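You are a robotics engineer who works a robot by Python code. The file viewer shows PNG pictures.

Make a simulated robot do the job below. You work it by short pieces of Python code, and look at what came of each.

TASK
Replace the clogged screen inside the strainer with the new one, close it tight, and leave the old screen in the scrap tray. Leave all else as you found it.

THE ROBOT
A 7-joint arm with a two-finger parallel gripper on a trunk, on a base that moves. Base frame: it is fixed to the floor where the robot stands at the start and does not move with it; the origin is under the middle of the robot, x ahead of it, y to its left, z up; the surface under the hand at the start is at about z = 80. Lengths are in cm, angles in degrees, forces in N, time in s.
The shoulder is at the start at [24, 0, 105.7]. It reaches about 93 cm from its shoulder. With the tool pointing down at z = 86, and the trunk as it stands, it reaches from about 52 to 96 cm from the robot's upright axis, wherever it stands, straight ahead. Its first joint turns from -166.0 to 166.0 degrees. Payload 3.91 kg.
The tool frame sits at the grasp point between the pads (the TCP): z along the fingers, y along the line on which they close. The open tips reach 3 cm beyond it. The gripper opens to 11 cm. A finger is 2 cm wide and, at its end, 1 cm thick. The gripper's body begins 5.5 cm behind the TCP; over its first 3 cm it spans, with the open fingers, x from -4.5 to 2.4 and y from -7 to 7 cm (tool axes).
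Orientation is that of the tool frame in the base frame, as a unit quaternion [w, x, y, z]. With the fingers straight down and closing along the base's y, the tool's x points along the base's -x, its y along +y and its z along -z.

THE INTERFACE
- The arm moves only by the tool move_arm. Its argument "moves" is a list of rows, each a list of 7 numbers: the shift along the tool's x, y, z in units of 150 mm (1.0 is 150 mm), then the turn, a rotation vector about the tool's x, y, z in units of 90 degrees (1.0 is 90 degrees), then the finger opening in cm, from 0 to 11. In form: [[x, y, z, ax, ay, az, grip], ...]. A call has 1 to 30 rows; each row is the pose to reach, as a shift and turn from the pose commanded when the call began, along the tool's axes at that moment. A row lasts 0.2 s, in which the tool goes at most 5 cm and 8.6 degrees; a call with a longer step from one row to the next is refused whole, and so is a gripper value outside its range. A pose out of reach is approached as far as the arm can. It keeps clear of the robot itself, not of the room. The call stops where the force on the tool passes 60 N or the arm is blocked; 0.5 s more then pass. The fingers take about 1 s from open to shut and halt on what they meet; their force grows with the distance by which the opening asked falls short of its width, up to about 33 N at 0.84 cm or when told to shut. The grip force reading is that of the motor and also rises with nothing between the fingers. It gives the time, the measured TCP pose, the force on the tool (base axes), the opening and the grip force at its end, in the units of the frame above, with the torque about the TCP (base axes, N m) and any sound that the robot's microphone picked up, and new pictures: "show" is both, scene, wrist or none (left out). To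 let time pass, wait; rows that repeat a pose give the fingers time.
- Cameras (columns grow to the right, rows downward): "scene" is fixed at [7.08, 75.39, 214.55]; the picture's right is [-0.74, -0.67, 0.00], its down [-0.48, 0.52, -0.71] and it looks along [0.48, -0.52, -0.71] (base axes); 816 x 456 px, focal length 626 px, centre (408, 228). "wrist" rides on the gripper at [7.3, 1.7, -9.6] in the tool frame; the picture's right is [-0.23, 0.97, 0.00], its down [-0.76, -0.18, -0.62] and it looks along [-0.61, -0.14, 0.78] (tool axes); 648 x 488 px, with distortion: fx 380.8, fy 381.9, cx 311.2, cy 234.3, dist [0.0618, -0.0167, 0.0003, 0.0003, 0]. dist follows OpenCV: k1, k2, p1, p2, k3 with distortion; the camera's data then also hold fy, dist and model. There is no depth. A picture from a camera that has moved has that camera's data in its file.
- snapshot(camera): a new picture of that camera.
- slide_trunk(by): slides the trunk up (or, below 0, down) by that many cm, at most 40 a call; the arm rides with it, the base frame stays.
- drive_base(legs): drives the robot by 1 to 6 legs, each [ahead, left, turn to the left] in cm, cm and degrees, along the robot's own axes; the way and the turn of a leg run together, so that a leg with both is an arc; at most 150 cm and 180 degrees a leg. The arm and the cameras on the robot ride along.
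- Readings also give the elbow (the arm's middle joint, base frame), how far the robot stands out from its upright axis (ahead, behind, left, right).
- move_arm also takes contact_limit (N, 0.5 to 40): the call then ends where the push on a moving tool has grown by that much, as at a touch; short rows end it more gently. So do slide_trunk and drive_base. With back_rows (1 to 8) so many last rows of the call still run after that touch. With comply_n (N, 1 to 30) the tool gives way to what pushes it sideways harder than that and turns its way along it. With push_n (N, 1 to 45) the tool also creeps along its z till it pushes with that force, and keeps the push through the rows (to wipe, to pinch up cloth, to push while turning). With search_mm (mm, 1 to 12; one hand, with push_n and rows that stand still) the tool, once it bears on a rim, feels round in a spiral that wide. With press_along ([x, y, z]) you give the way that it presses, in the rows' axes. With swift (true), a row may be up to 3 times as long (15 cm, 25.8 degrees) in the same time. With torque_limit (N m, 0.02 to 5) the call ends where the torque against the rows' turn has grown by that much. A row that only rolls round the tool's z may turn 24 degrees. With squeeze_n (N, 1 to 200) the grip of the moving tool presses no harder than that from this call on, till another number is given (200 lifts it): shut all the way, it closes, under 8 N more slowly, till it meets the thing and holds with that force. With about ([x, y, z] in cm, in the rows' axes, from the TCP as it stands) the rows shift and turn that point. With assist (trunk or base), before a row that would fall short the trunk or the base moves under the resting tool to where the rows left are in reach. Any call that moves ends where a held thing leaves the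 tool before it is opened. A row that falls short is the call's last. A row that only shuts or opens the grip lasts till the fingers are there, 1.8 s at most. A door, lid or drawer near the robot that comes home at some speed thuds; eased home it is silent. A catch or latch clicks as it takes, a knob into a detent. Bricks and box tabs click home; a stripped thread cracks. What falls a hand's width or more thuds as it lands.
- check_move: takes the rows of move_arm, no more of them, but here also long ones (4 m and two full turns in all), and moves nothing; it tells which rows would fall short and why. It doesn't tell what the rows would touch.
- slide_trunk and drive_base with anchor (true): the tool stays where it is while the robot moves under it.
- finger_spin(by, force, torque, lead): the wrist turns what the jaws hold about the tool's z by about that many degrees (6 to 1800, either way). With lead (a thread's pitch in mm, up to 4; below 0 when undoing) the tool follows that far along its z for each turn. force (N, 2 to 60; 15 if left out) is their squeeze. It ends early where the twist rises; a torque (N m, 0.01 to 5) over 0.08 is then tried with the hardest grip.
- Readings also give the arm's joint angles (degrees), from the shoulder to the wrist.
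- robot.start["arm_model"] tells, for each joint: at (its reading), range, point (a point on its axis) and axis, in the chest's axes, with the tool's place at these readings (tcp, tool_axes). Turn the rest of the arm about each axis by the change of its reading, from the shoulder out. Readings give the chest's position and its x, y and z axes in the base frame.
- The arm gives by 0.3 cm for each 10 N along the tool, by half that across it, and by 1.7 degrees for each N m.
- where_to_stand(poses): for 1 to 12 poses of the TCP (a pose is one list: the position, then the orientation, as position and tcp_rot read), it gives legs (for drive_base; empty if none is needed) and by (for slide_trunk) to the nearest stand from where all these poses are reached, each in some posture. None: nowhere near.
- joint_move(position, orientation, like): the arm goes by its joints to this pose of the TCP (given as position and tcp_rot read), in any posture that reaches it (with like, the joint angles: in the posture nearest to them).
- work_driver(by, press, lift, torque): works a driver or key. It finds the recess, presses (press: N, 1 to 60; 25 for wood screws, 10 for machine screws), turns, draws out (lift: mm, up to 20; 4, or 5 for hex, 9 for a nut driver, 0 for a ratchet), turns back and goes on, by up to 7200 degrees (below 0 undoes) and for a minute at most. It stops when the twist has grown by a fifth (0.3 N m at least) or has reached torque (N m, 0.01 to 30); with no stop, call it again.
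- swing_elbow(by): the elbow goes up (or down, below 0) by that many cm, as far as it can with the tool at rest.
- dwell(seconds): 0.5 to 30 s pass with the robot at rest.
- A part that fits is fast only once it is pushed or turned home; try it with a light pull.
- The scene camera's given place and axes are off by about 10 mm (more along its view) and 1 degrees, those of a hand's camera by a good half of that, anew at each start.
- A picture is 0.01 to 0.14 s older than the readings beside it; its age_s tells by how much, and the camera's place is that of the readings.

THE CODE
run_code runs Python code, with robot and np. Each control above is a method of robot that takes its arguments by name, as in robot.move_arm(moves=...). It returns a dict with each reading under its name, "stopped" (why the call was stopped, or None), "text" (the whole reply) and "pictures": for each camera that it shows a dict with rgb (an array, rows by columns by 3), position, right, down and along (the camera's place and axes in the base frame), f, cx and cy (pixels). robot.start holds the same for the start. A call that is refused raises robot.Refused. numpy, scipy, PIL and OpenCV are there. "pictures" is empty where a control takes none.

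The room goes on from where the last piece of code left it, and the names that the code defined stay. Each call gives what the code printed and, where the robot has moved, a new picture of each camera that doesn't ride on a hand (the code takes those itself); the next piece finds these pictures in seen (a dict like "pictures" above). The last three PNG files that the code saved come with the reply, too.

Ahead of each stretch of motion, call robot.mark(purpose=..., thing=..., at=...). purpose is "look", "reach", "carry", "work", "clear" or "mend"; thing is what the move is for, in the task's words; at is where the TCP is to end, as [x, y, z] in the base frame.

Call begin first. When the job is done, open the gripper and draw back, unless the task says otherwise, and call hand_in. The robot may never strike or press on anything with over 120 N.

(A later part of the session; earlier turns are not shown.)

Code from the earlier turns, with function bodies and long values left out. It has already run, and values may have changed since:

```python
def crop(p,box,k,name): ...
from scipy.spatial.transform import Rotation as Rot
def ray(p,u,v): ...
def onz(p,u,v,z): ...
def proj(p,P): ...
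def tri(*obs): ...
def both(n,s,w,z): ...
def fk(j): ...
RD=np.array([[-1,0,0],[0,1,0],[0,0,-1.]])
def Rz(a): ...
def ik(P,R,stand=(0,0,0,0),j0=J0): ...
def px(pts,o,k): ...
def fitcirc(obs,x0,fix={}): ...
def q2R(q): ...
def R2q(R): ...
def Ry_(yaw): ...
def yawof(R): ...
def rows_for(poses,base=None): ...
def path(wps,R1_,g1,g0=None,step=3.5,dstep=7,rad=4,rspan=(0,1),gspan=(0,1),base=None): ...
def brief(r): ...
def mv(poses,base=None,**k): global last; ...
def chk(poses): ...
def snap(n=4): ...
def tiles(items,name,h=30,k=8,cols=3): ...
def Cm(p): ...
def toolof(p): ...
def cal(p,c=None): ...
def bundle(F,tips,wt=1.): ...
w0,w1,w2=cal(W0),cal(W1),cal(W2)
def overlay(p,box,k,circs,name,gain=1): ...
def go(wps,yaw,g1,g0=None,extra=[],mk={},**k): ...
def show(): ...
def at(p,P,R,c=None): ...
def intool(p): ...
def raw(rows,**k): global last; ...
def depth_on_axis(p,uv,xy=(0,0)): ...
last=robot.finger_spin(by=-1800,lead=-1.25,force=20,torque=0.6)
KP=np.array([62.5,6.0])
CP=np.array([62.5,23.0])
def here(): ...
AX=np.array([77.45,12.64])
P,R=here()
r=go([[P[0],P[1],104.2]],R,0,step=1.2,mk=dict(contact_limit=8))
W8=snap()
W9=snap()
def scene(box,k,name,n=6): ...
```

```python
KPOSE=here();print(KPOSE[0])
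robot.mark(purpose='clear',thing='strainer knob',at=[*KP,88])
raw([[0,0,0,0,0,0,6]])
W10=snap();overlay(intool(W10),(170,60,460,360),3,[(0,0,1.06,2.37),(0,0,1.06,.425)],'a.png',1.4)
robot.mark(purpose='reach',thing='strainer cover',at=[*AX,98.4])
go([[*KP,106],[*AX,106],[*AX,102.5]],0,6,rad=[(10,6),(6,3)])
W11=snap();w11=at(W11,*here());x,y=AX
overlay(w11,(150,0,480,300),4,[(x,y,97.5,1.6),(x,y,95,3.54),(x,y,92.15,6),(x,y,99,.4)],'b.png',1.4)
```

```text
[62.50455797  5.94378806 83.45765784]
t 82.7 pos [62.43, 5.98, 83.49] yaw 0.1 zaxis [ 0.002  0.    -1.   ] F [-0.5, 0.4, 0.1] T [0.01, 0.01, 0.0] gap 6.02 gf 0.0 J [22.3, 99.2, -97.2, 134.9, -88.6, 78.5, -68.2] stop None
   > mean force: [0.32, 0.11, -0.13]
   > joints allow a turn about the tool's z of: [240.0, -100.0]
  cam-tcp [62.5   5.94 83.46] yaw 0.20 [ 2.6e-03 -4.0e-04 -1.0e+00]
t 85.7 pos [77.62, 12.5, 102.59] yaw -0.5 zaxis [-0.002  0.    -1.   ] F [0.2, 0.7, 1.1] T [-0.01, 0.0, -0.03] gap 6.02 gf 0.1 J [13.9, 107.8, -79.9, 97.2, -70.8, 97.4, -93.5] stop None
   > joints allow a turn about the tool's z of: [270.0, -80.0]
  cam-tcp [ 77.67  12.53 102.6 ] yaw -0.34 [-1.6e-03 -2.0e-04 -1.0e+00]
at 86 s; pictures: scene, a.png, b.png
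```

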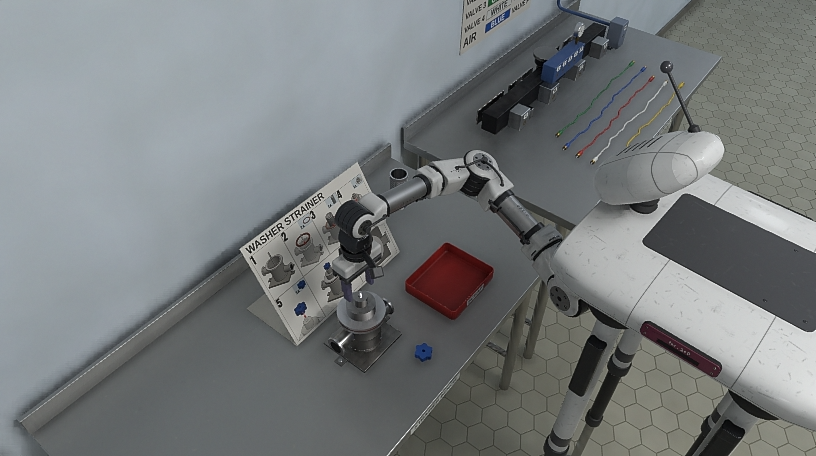

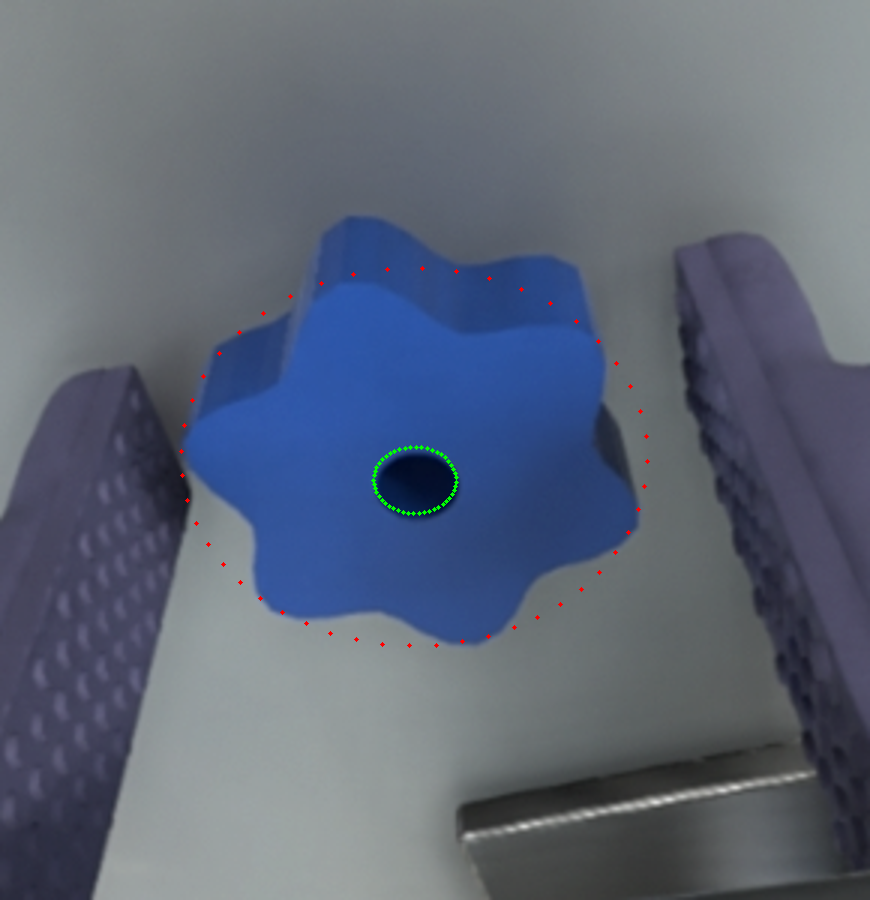

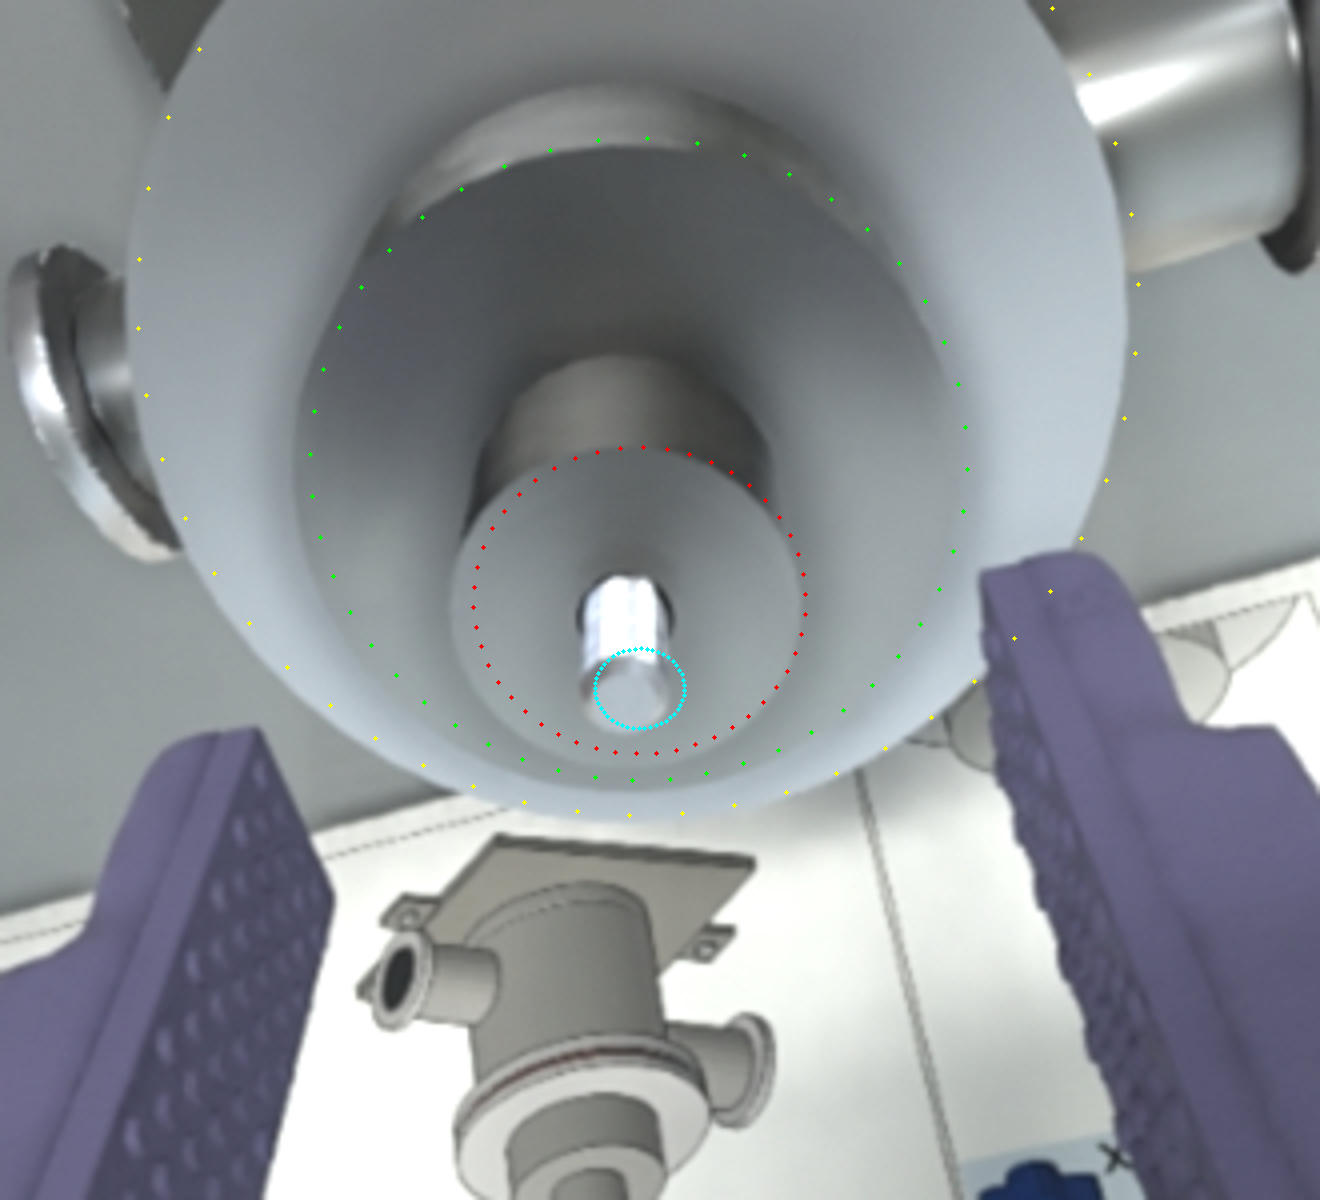

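```python
t=intool(W11)
nk=px([(630,446),(451,605),(802,600),(628,766),(500,495),(760,497)],(150,0),4)
dm=px([(620,144),(293,465),(958,460),(625,792),(400,225),(850,222)],(150,0),4)
fl=px([(222,0),(127,290),(185,548),(625,822),(1072,545),(1128,300),(1028,0)],(150,0),4)
print(fitcirc([(t,nk)],[0,0,5.1,1.7],{2:5.1}),fitcirc([(t,dm)],[0,0,7.6,3.5],{2:7.6}),fitcirc([(t,fl)],[0,0,10.45,6],{2:10.45}))
c=fitcirc([(t,nk)],[0,0,5.1,1.7],{2:5.1})[0]
raw([[c[0]*f,c[1]*f,z,0,0,0,g] for f,z,g in[(.5,.8,5.8),(1,2.1,5.4),(1,3.4,5),(1,4.1,5)]])
W12=snap();overlay(intool(W12),(150,30,480,330),4,[(0,0,1.0,1.7),(0,0,3.5,3.54),(0,0,-.5,.4)],'a.png',1.4)
```

```text
(array([ 0.173, -0.017,  5.1  ,  1.691]), 0.013) (array([ 0.142, -0.043,  7.6  ,  3.611]), 0.018) (array([ 0.133, -0.037, 10.45 ,  6.027]), 0.006)
t 87.0 pos [77.36, 12.75, 98.38] yaw -0.5 zaxis [-0.002  0.    -1.   ] F [1.5, -1.0, -0.2] T [0.01, 0.02, -0.01] gap 5.03 gf 0.1 J [14.3, 104.9, -83.1, 100.3, -74.0, 94.0, -92.1] stop None
   > joints allow a turn about the tool's z of: [270.0, -80.0]
  cam-tcp [77.4  12.68 98.37] yaw -0.33 [-2.1e-03 -2.0e-04 -1.0e+00]
at 87 s; pictures: scene, a.png
```

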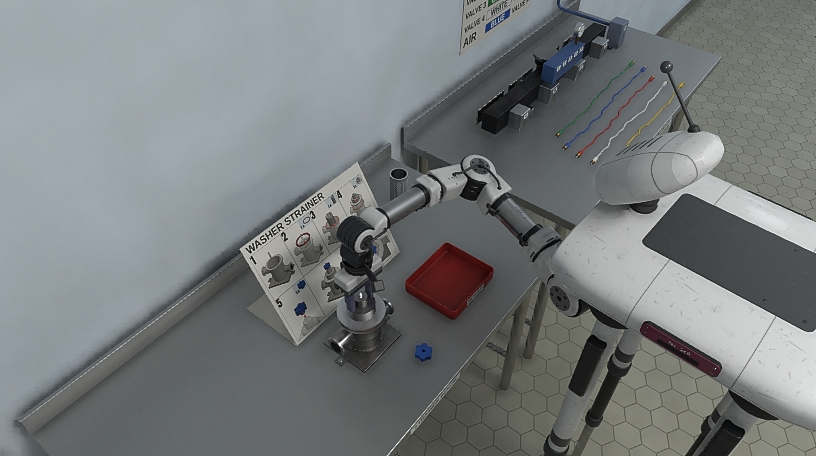

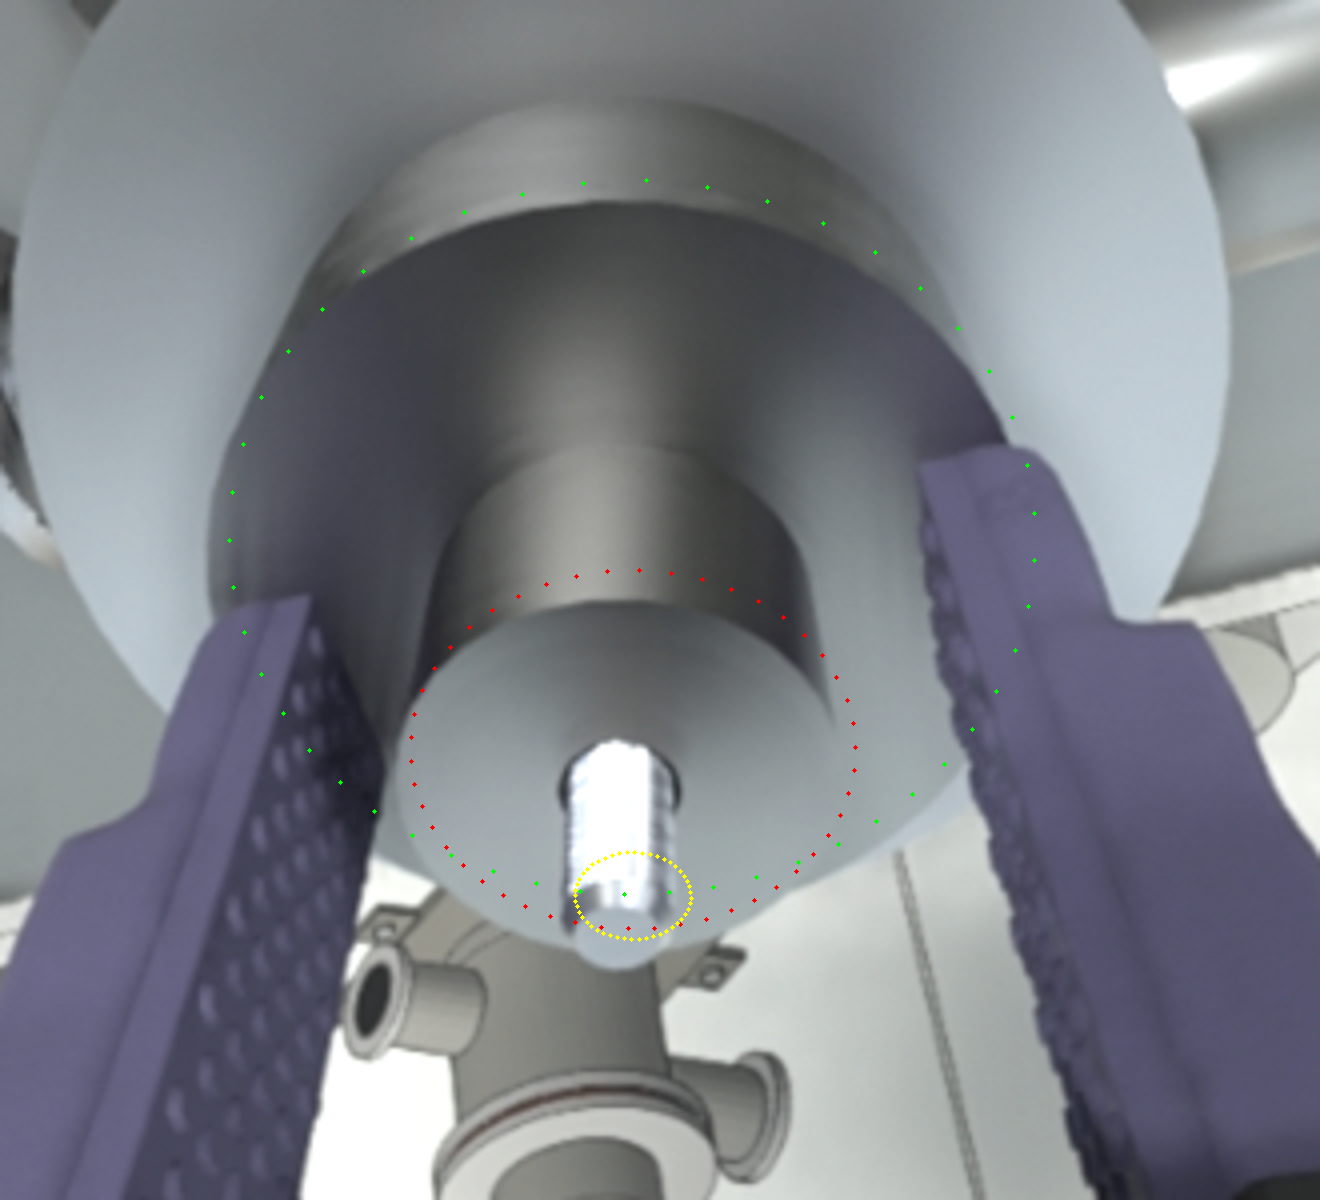

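```python
t=intool(W12)
nk2=px([(625,599),(398,770),(835,730),(450,900),(560,947),(790,895),(480,640),(770,650)],(150,30),4)
dm2=px([(620,200),(208,550),(1000,430),(330,305),(900,285),(955,780),(420,880)],(150,30),4)
fl2=px([(115,0),(12,320),(165,715),(1165,605),(1230,330),(1122,0)],(150,30),4)
for dz in(0,-.1,-.2):print(fitcirc([(t,nk2)],[0,0,1,1.7],{2:1+dz}),fitcirc([(t,dm2)],[0,0,3.5,3.5],{2:3.5+dz}),fitcirc([(t,fl2)],[0,0,6.35,6],{2:6.35+dz}))
print(fitcirc([(t,nk2)],[0,0,1,1.7],{3:1.7}),fitcirc([(t,dm2)],[0,0,3.5,3.5],{3:3.6}),fitcirc([(t,fl2)],[0,0,6.35,6],{3:6}))
t=intool(W11)
print(fitcirc([(t,nk)],[0,0,1,1.7],{3:1.7}),fitcirc([(t,dm)],[0,0,3.5,3.5],{3:3.6}),fitcirc([(t,fl)],[0,0,6.35,6],{3:6}))
```

```text
(array([-0.247, -0.169,  1.   ,  1.736]), 0.021) (array([-0.258, -0.162,  3.5  ,  3.692]), 0.03) (array([-0.256, -0.161,  6.35 ,  6.156]), 0.014)
(array([-0.172, -0.15 ,  0.9  ,  1.717]), 0.021) (array([-0.198, -0.147,  3.4  ,  3.661]), 0.03) (array([-0.208, -0.148,  6.25 ,  6.114]), 0.014)
(array([-0.096, -0.131,  0.8  ,  1.699]), 0.021) (array([-0.138, -0.132,  3.3  ,  3.63 ]), 0.03) (array([-0.16 , -0.136,  6.15 ,  6.072]), 0.014)
(array([-0.101, -0.132,  0.806,  1.7  ]), 0.021) (array([-0.081, -0.117,  3.203,  3.6  ]), 0.029) (array([-0.077, -0.115,  5.978,  6.   ]), 0.014)
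(array([ 5.137,  1.747, -8.361,  1.7  ]), 0.0) (array([ 0.162, -0.038,  7.552,  3.6  ]), 0.018) (array([ 0.163, -0.029, 10.366,  6.   ]), 0.006)
at 87 s; pictures: none, as the robot has not moved
```

```python
raw([[-.08,-.12,0,0,0,0,4.4],[-.08,-.12,0,0,0,0,0]])
CG=here();W13=snap();overlay(intool(W13),(150,30,480,330),3,[(0,0,.8,1.7),(0,0,3.2,3.6),(0,0,6,6)],'a.png',1.4)
robot.mark(purpose='carry',thing='strainer cover',at=[*CP,87])
up=CG[1].T@np.array([0,0,1.])
raw([[*(up*z),0,0,0,0] for z in(.3,.8,1.5,2.5,3.5,4.5,5.2)],contact_limit=15)
W14=snap();overlay(intool(W14),(100,0,530,330),3,[(0,0,.8,1.7),(0,0,3.2,3.6),(0,0,6,6)],'b.png',1.4);P14=here()
scene((320,250,420,385),8,'c.png');
```

```text
t 87.7 pos [77.43, 12.61, 98.39] yaw -0.5 zaxis [-0.002  0.    -1.   ] F [-1.6, 1.8, -1.3] T [-0.05, 0.0, -0.04] gap 3.36 gf 32.9 J [14.5, 104.8, -83.0, 100.4, -74.0, 94.0, -92.2] stop None
   > joints allow a turn about the tool's z of: [270.0, -80.0]
  cam-tcp [77.49 12.63 98.39] yaw -0.27 [-1.4e-03  7.0e-04 -1.0e+00]
t 90.3 pos [77.64, 12.31, 103.69] yaw -0.5 zaxis [-0.002  0.    -1.   ] F [-0.2, 1.1, -6.5] T [-0.01, -0.02, 0.0] gap 3.36 gf 33.0 J [14.1, 108.5, -78.9, 96.9, -70.0, 98.2, -93.5] stop None
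   > joints allow a turn about the tool's z of: [270.0, -80.0]
  cam-tcp [ 77.62  12.38 103.61] yaw -0.34 [-0.0015 -0.0014 -1.    ]
at 90 s; pictures: scene, a.png, b.png, c.png
```

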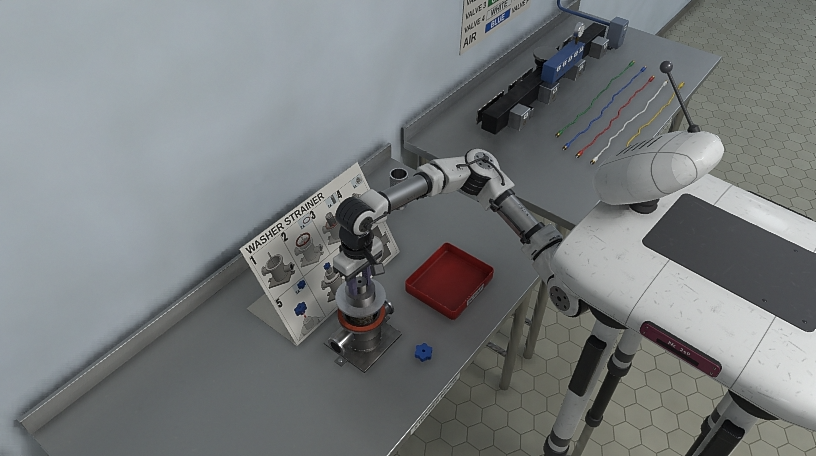

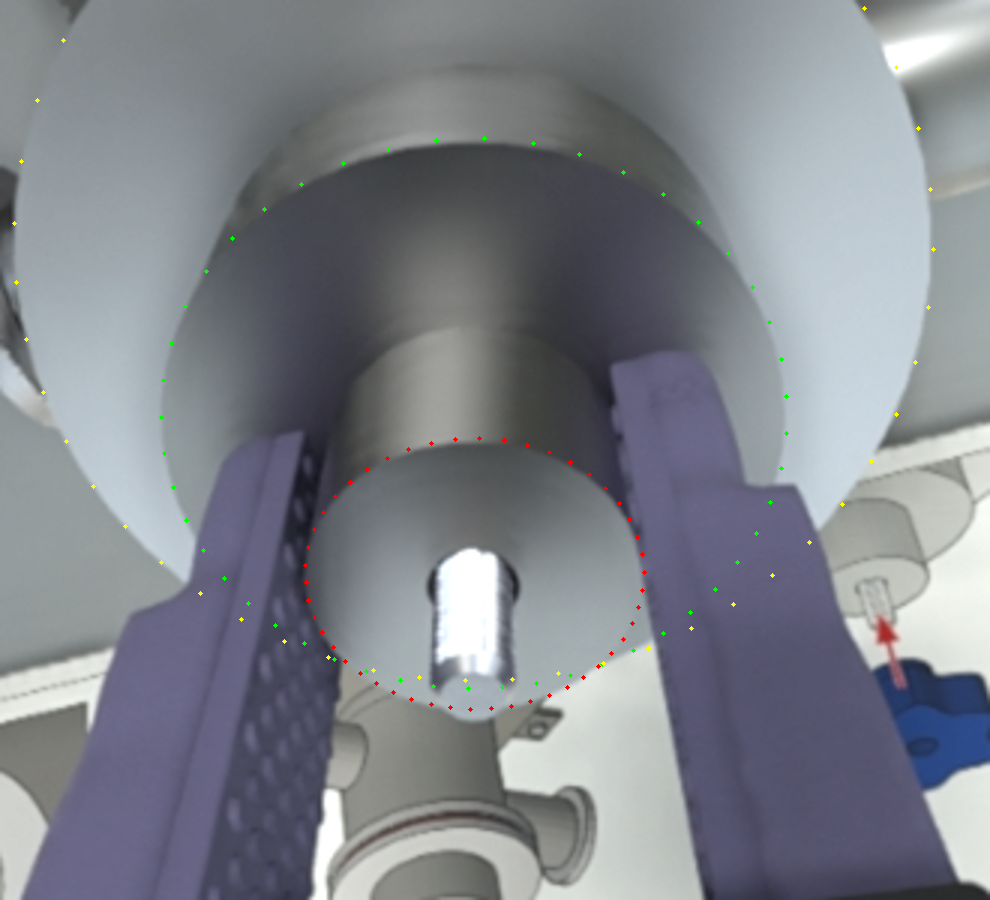

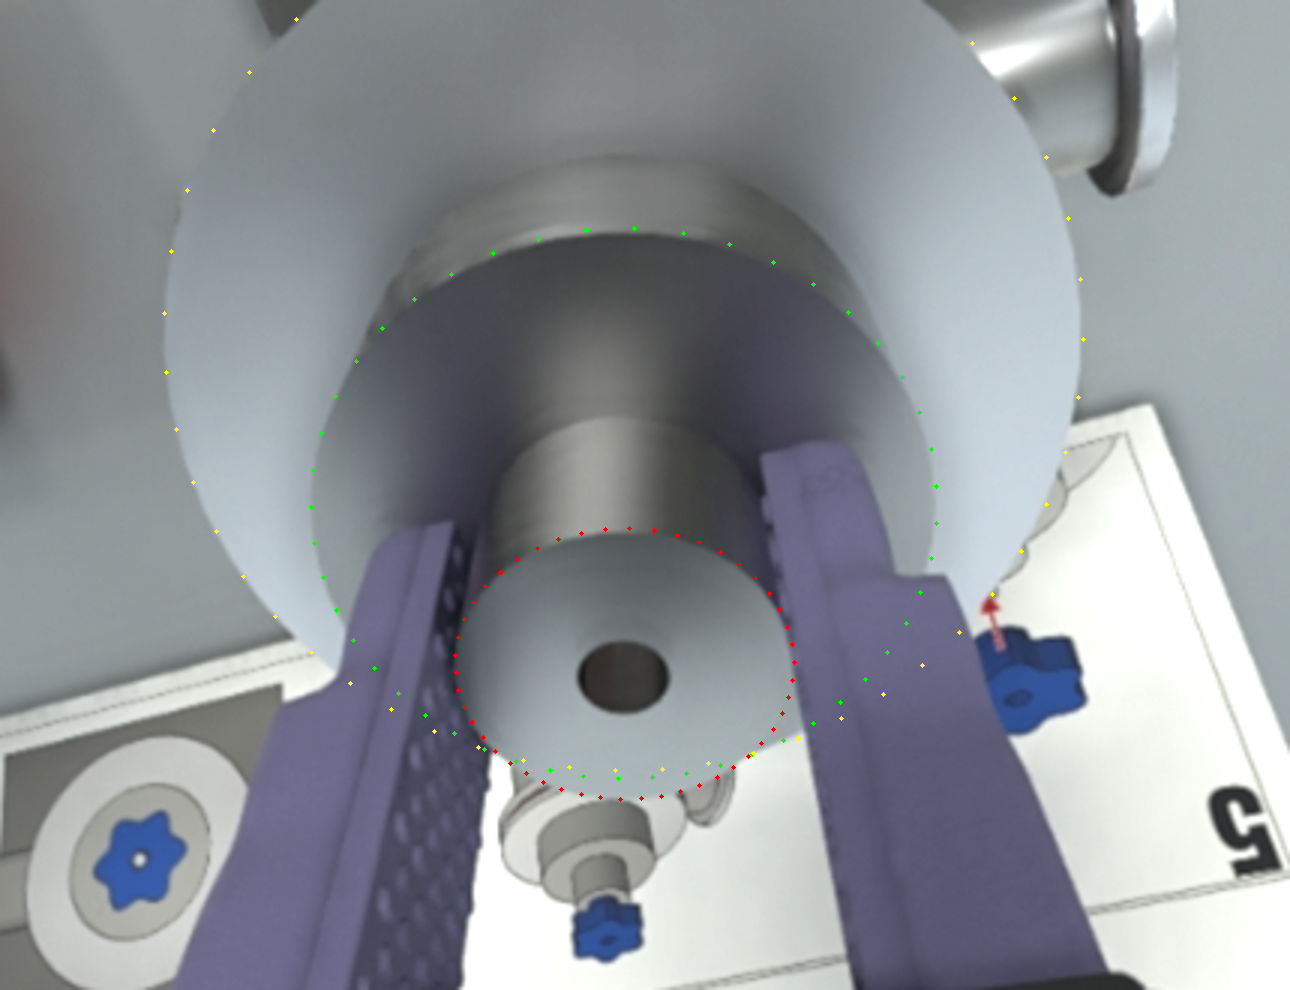

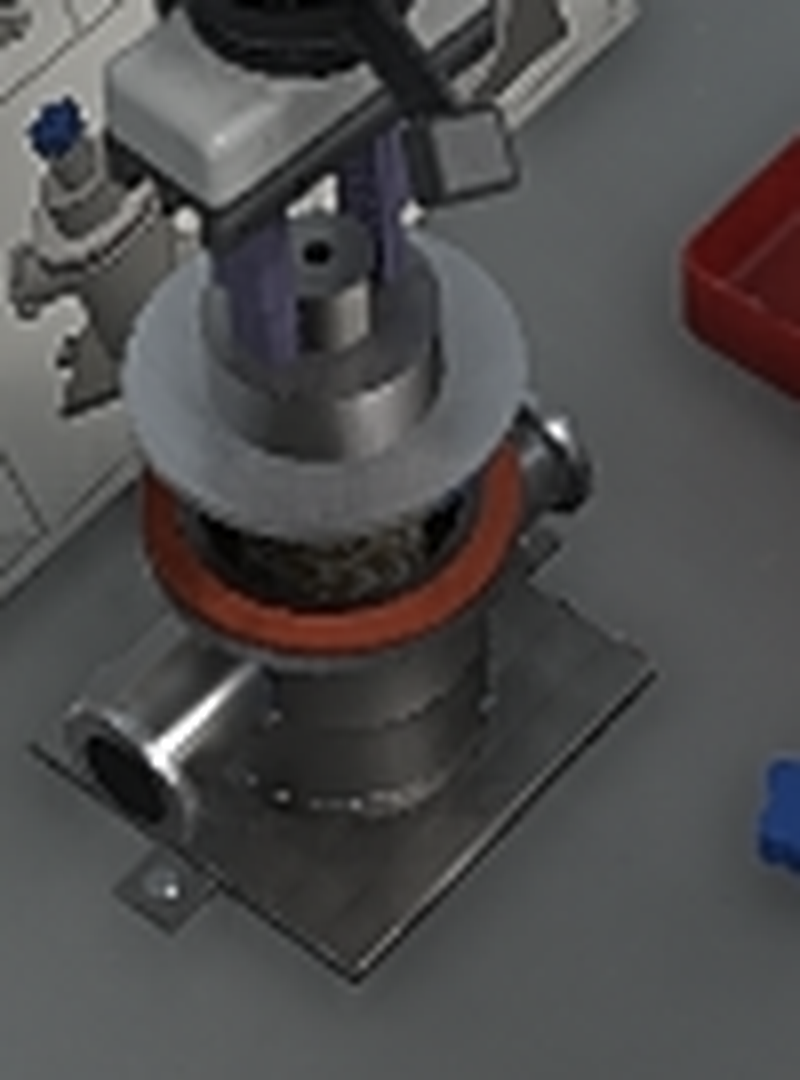

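```python
go([[77.55,12.5,110.5],[*CP,110.5],[*CP,88.8]],0,0,rad=[(2.5,4),(6,10)],step=3)
raw([[0,0,z,0,0,0,0] for z in np.r_[.4,.8,np.arange(1.0,3.01,.2)]],contact_limit=5)
W15=snap();overlay(intool(W15),(100,0,530,330),3,[(0,0,.8,1.7),(0,0,3.2,3.6),(0,0,6,6)],'a.png',1.4)
scene((320,270,450,410),8,'c.png');
```

```text
t 94.0 pos [62.07, 23.16, 88.84] yaw 0.1 zaxis [ 0.    -0.002 -1.   ] F [-0.1, 0.0, -5.6] T [-0.01, 0.01, -0.01] gap 3.36 gf 33.1 J [-4.9, 100.6, -92.4, 108.8, -80.7, 84.4, -66.9] stop None
   > joints allow a turn about the tool's z of: [240.0, -100.0]
  cam-tcp [62.07 23.16 88.86] yaw 0.17 [-2.e-04 -1.e-03 -1.e+00]
t 97.0 pos [62.35, 23.11, 86.44] yaw 0.1 zaxis [ 0.    -0.002 -1.   ] F [-0.3, 0.0, -5.6] T [0.05, 0.04, 0.01] gap 3.36 gf 32.6 J [-5.2, 98.9, -94.8, 108.8, -83.0, 82.7, -66.9] stop stopped in row 13: the force on the tool changed by as much as was asked; the commanded pose now lies on the row's line, as far along as the tool got
   > joints allow a turn about the tool's z of: [240.0, -100.0]
   > stopped in row 13: the force on the tool changed by as much as was asked; the commanded pose now lies on the row's line, as far along as the tool got
  cam-tcp [62.39 23.15 86.44] yaw 0.18 [-2.0e-04 -2.1e-03 -1.0e+00]
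at 97 s; pictures: scene, a.png, c.png
```

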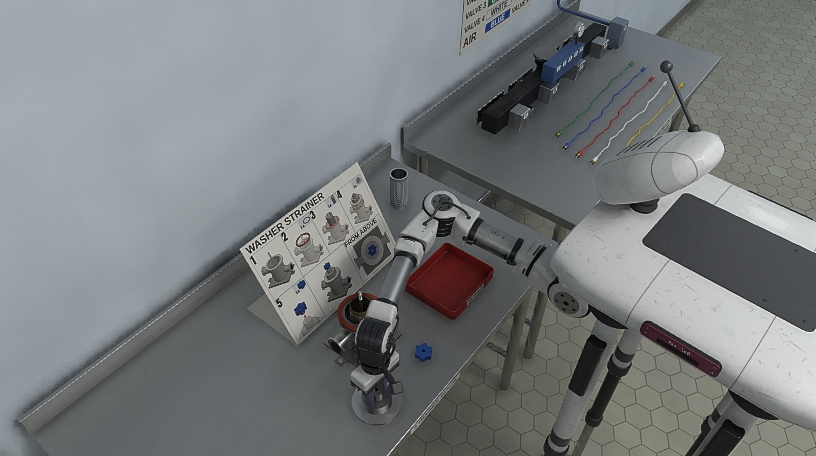

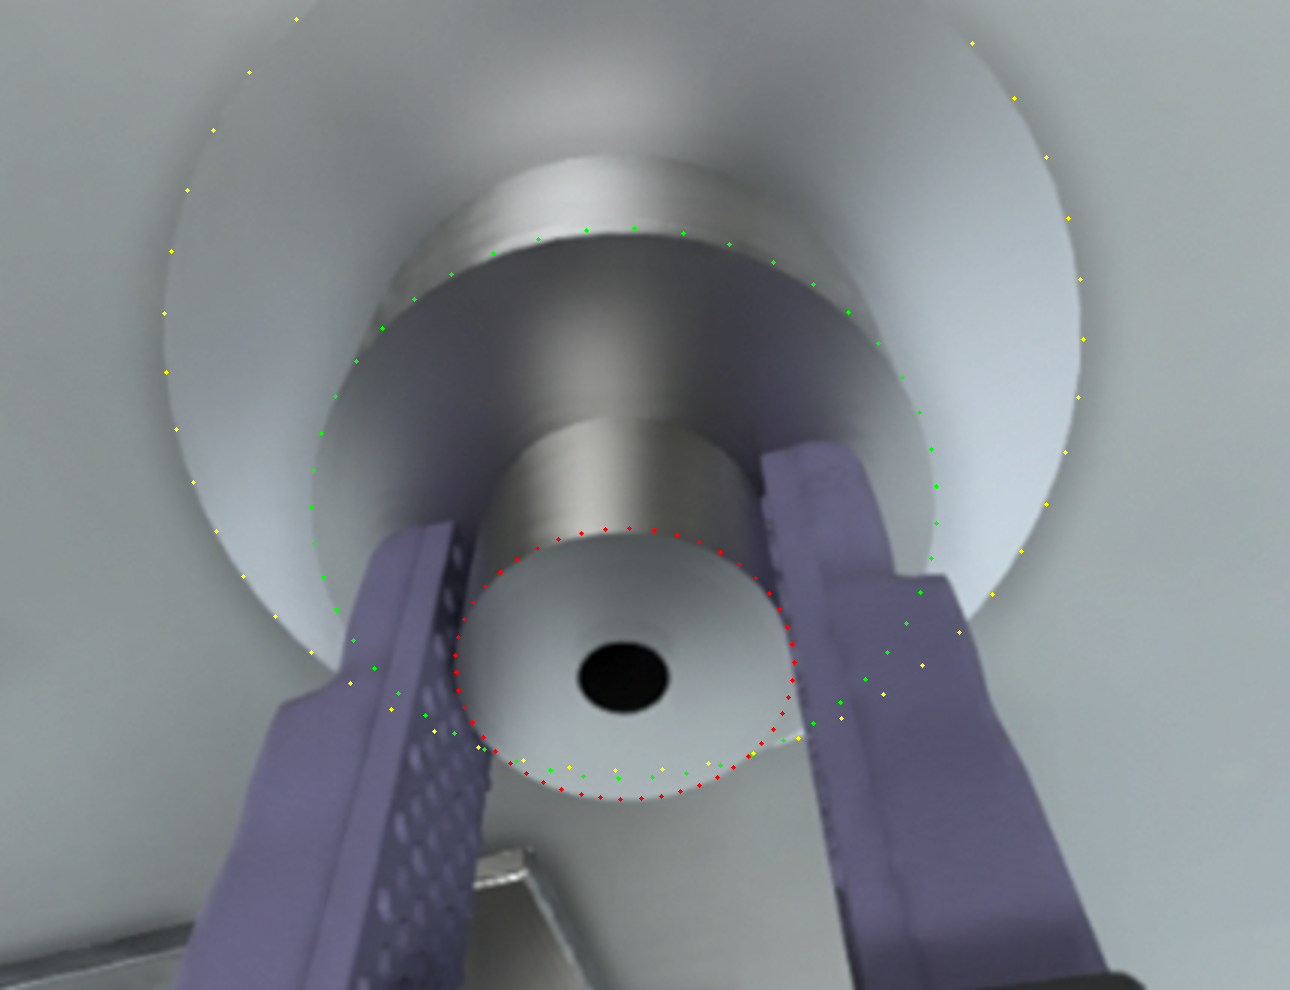

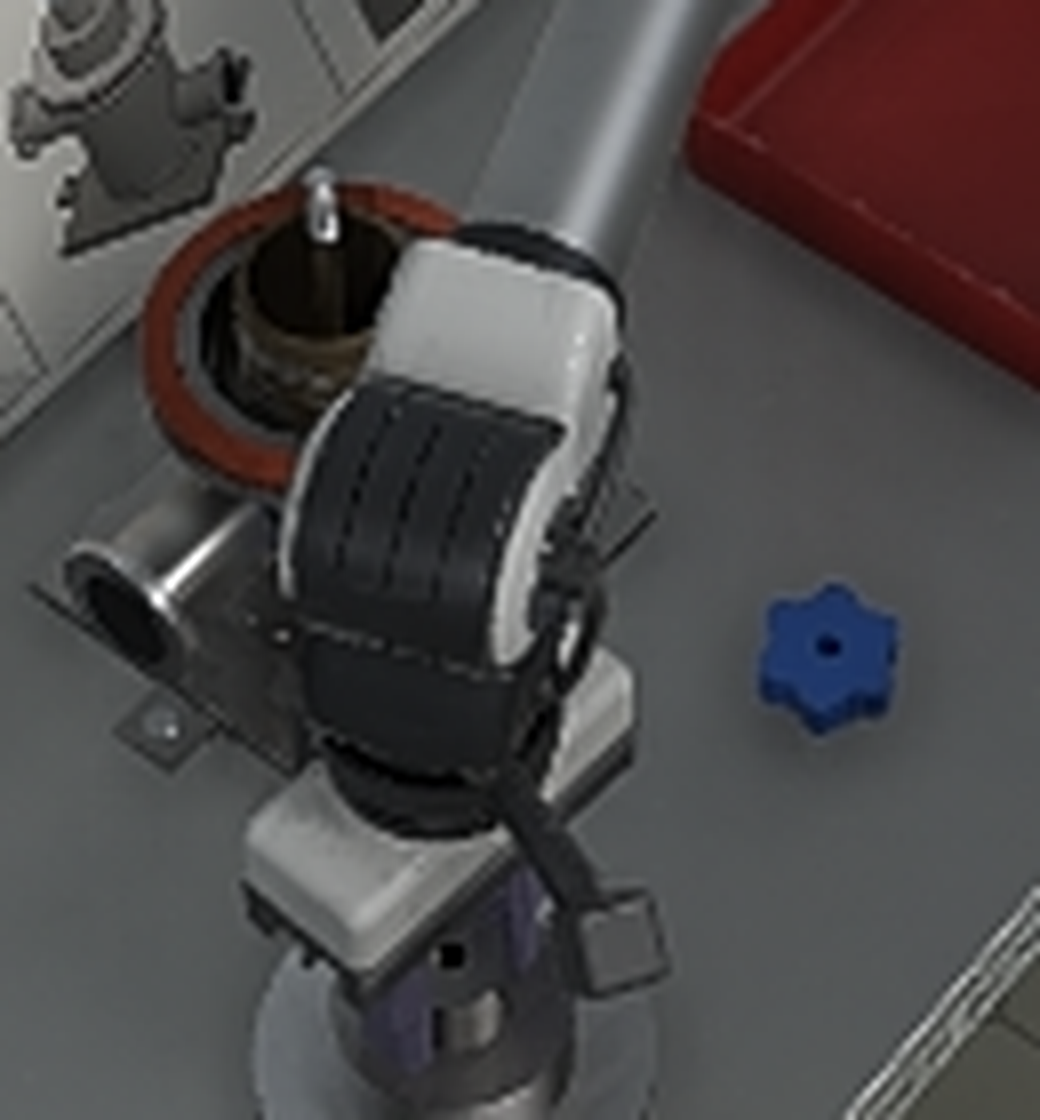

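```python
robot.mark(purpose='clear',thing='strainer cover',at=[*CP,92])
raw([[0,0,.1,0,0,0,0],[0,0,.1,0,0,0,5.5]])
CPOSE=here();W16=snap();overlay(intool(W16),(100,0,530,330),2,[(0,0,.8,1.7),(0,0,3.2,3.6),(0,0,6,6)],'a.png',1.4)
robot.mark(purpose='reach',thing='old screen',at=[*AX,95.5])
go([[*CP,106.5],[*AX,106.5],[*AX,103]],0,7.5,5.5,rad=[(10,6),(6,3)],gspan=(.2,.7))
W17=snap();P17=here();w17=at(W17,*P17);x,y=AX
overlay(w17,(150,0,480,300),4,[(x,y,94,2.65),(x,y,91.9,6),(x,y,99.2,.4)],'b.png',1.6)
scene((320,270,450,430),7,'c.png');
```

```text
t 97.9 pos [62.16, 23.09, 86.47] yaw 0.1 zaxis [ 0.    -0.002 -1.   ] F [0.6, -0.2, 0.8] T [-0.01, -0.01, 0.03] gap 5.5 gf 0.6 J [-5.2, 98.9, -94.8, 108.9, -83.1, 82.6, -66.7] stop None
   > joints allow a turn about the tool's z of: [240.0, -100.0]
  cam-tcp [62.17 23.05 86.45] yaw 0.17 [-3.e-04 -7.e-04 -1.e+00]
t 100.9 pos [77.71, 12.84, 102.92] yaw 0.1 zaxis [-0.004  0.006 -1.   ] F [0.2, -0.7, -0.5] T [0.02, 0.0, 0.03] gap 7.58 gf 0.1 J [13.4, 105.5, -77.8, 97.0, -72.7, 99.4, -93.2] stop None
   > joints allow a turn about the tool's z of: [270.0, -80.0]
  cam-tcp [ 77.63  12.87 102.86] yaw 0.25 [-0.0033  0.0071 -1.    ]
at 101 s; pictures: scene, a.png, b.png, c.png
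```

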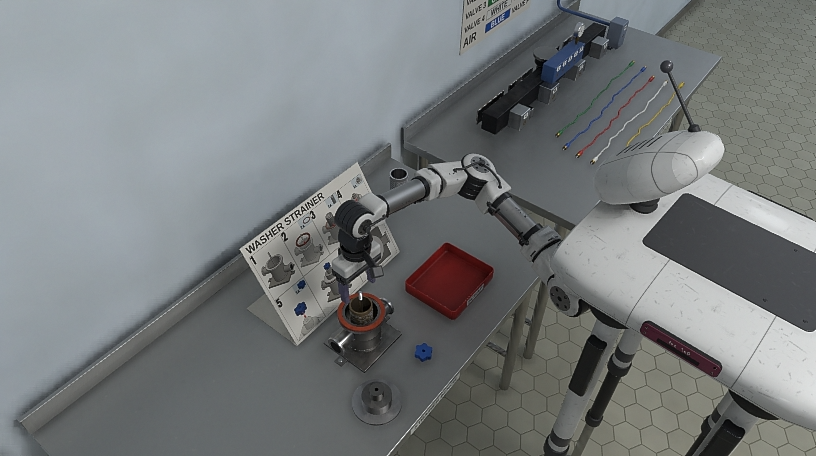

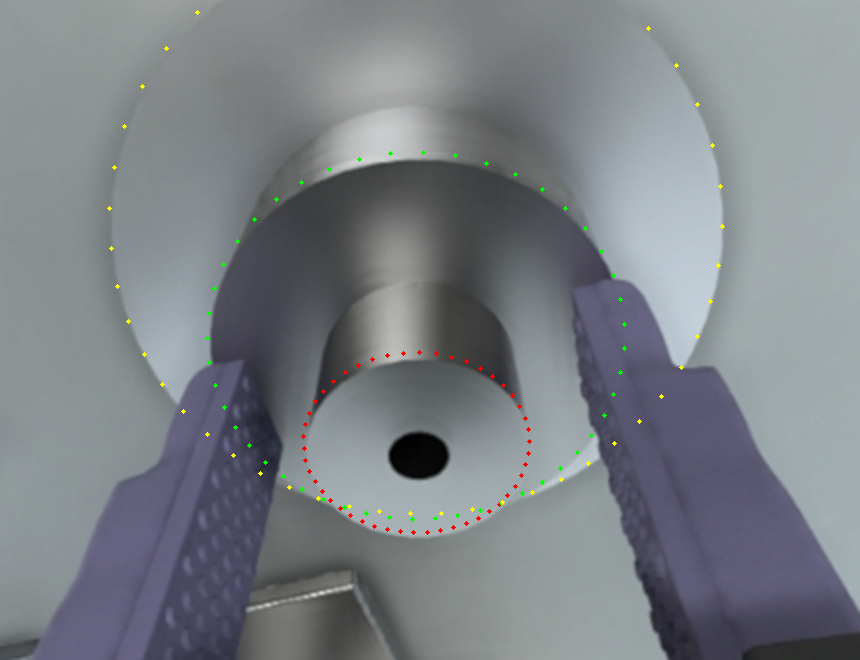

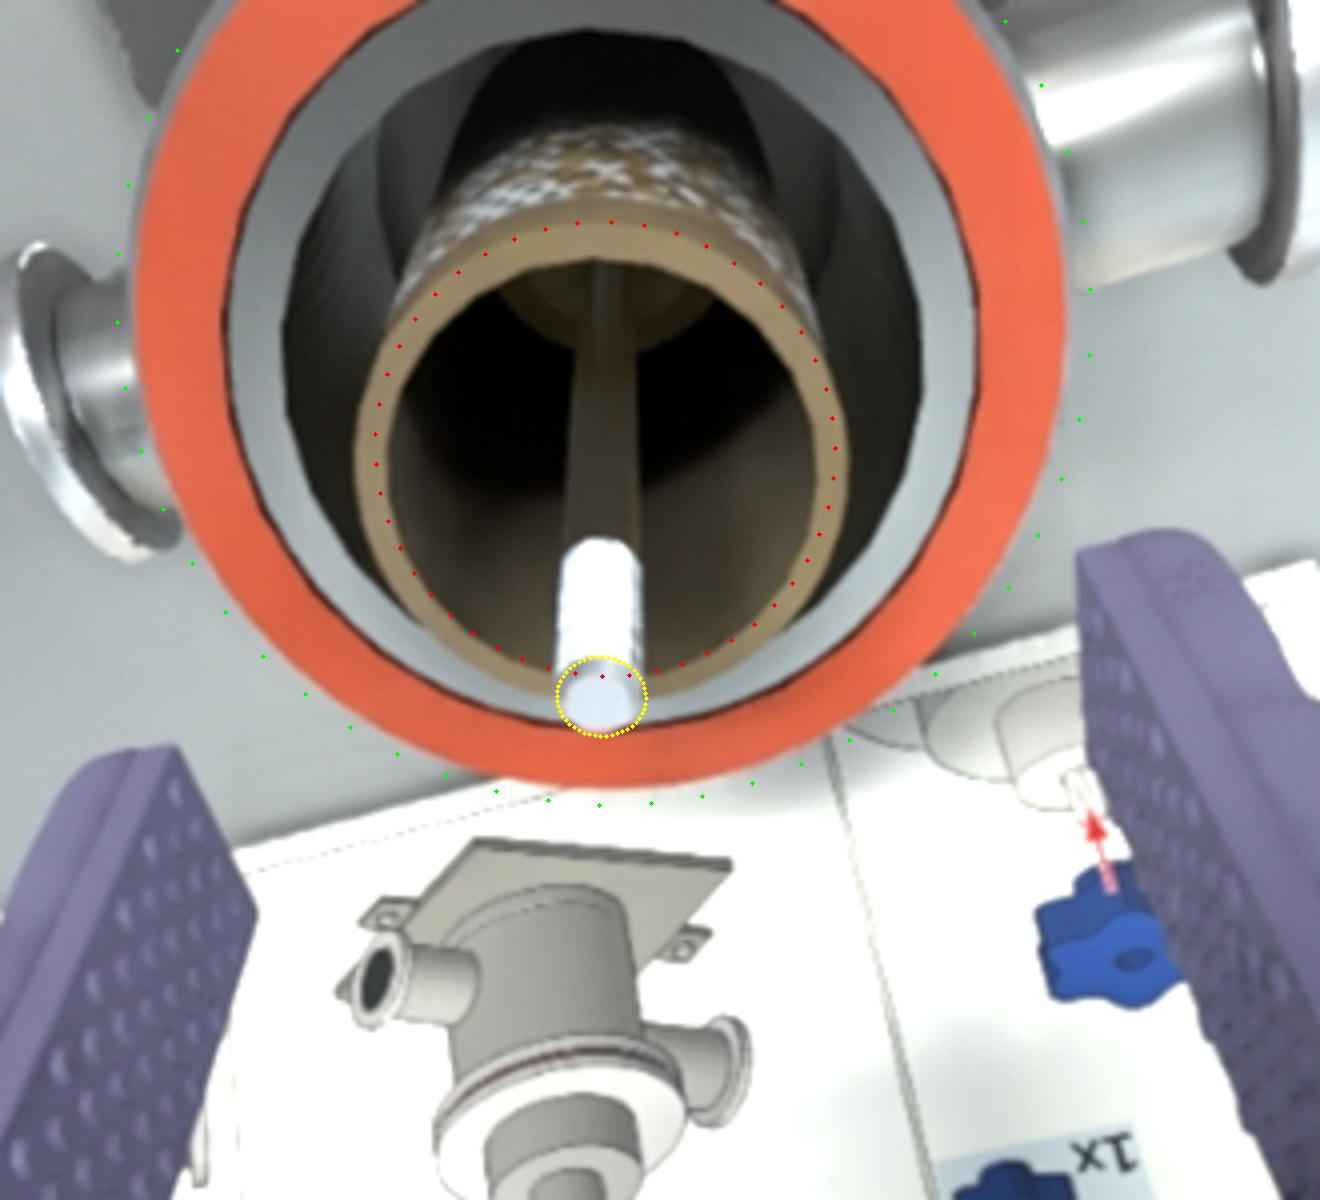

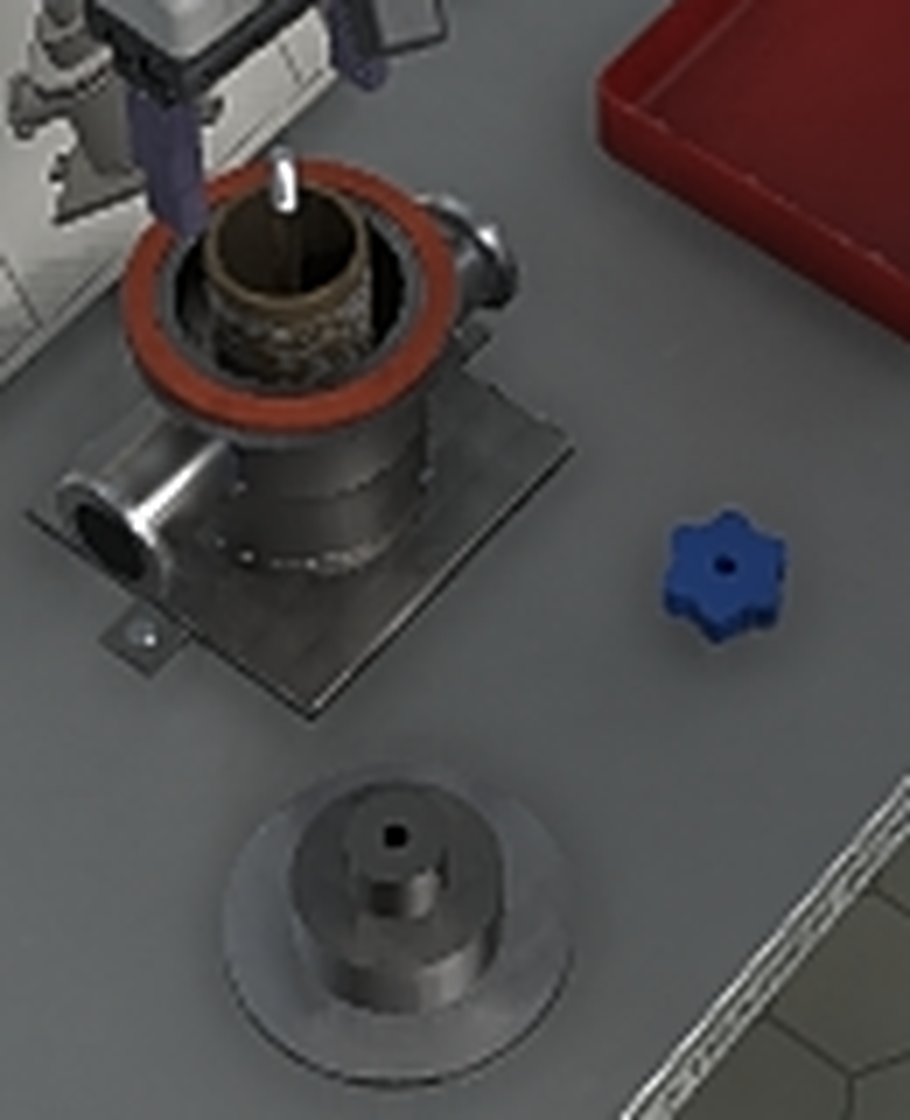

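```python
so=px([(605,224),(354,470),(849,455),(420,620),(780,635),(390,330),(820,340),(520,685),(680,690)],(150,0),4)
gk=px([(222,15),(135,330),(200,545),(350,708),(605,788),(870,702),(1030,510),(1066,310),(1020,100)],(150,0),4)
for z in(93.8,94.1,94.4):print(fitcirc([(w17,so)],[*AX,z,2.8],{2:z}))
print(fitcirc([(w17,gk)],[*AX,91.85,5.8],{2:91.85}))
ns=px([(200,835),(583,858),(380,724),(405,967),(260,755),(520,935),(530,780),(260,920)],(205,240),10)
print('new',tri((w0,352/2,772/2),(w1,205+39.1,240+84.6)),[fitcirc([(w1,ns)],[105,-32,z,2.8],{2:z}) for z in(91,91.5,92,92.5)])
print('foot',onz(w1,205+48.5,240+14.0,80))
print('tray',[onz(w0,*uv,84).round(1) for uv in[(229,117),(88,160),(273,221)]],[onz(w1,*uv,84).round(1) for uv in[(384,99),(233,144)]])
go([[*AX,99],[*AX,95.35]],0,7.5,step=2)
W18=snap();P18=here();overlay(intool(W18),(100,0,530,380),3,[(0,0,1.2,2.8),(0,0,3.5,5.8)],'a.png',1.4)
```

```text
(array([77.686, 12.553, 93.8  ,  2.894]), 0.032)
(array([77.568, 12.585, 94.1  ,  2.845]), 0.032)
(array([77.45 , 12.617, 94.4  ,  2.795]), 0.031)
(array([77.399, 12.609, 91.85 ,  5.765]), 0.019)
new (array([106.74, -32.35,  90.82]), [0.16, 0.16]) [(array([106.795, -32.235,  91.   ,   2.865]), 0.064), (array([106.199, -31.958,  91.5  ,   2.827]), 0.063), (array([105.604, -31.681,  92.   ,   2.788]), 0.062), (array([105.008, -31.404,  92.5  ,   2.75 ]), 0.061)]
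foot [102.3473954  -30.55840889  80.        ]
tray [array([63.7, -7.2, 84. ]), array([ 65.1, -26.5,  84. ]), array([79.6, -6.6, 84. ])] [array([79.8, -6.7, 84. ]), array([ 81. , -25.6,  84. ])]
t 102.5 pos [77.53, 12.37, 95.18] yaw -0.3 zaxis [ 0.004 -0.    -1.   ] F [0.3, 0.0, 0.4] T [0.0, 0.02, 0.01] gap 7.58 gf 0.0 J [14.9, 100.4, -83.8, 102.5, -78.7, 93.6, -91.1] stop None
   > joints allow a turn about the tool's z of: [270.0, -80.0]
  cam-tcp [77.51 12.28 95.24] yaw -0.26 [ 3.4e-03  1.0e-04 -1.0e+00]
at 103 s; pictures: scene, a.png
```

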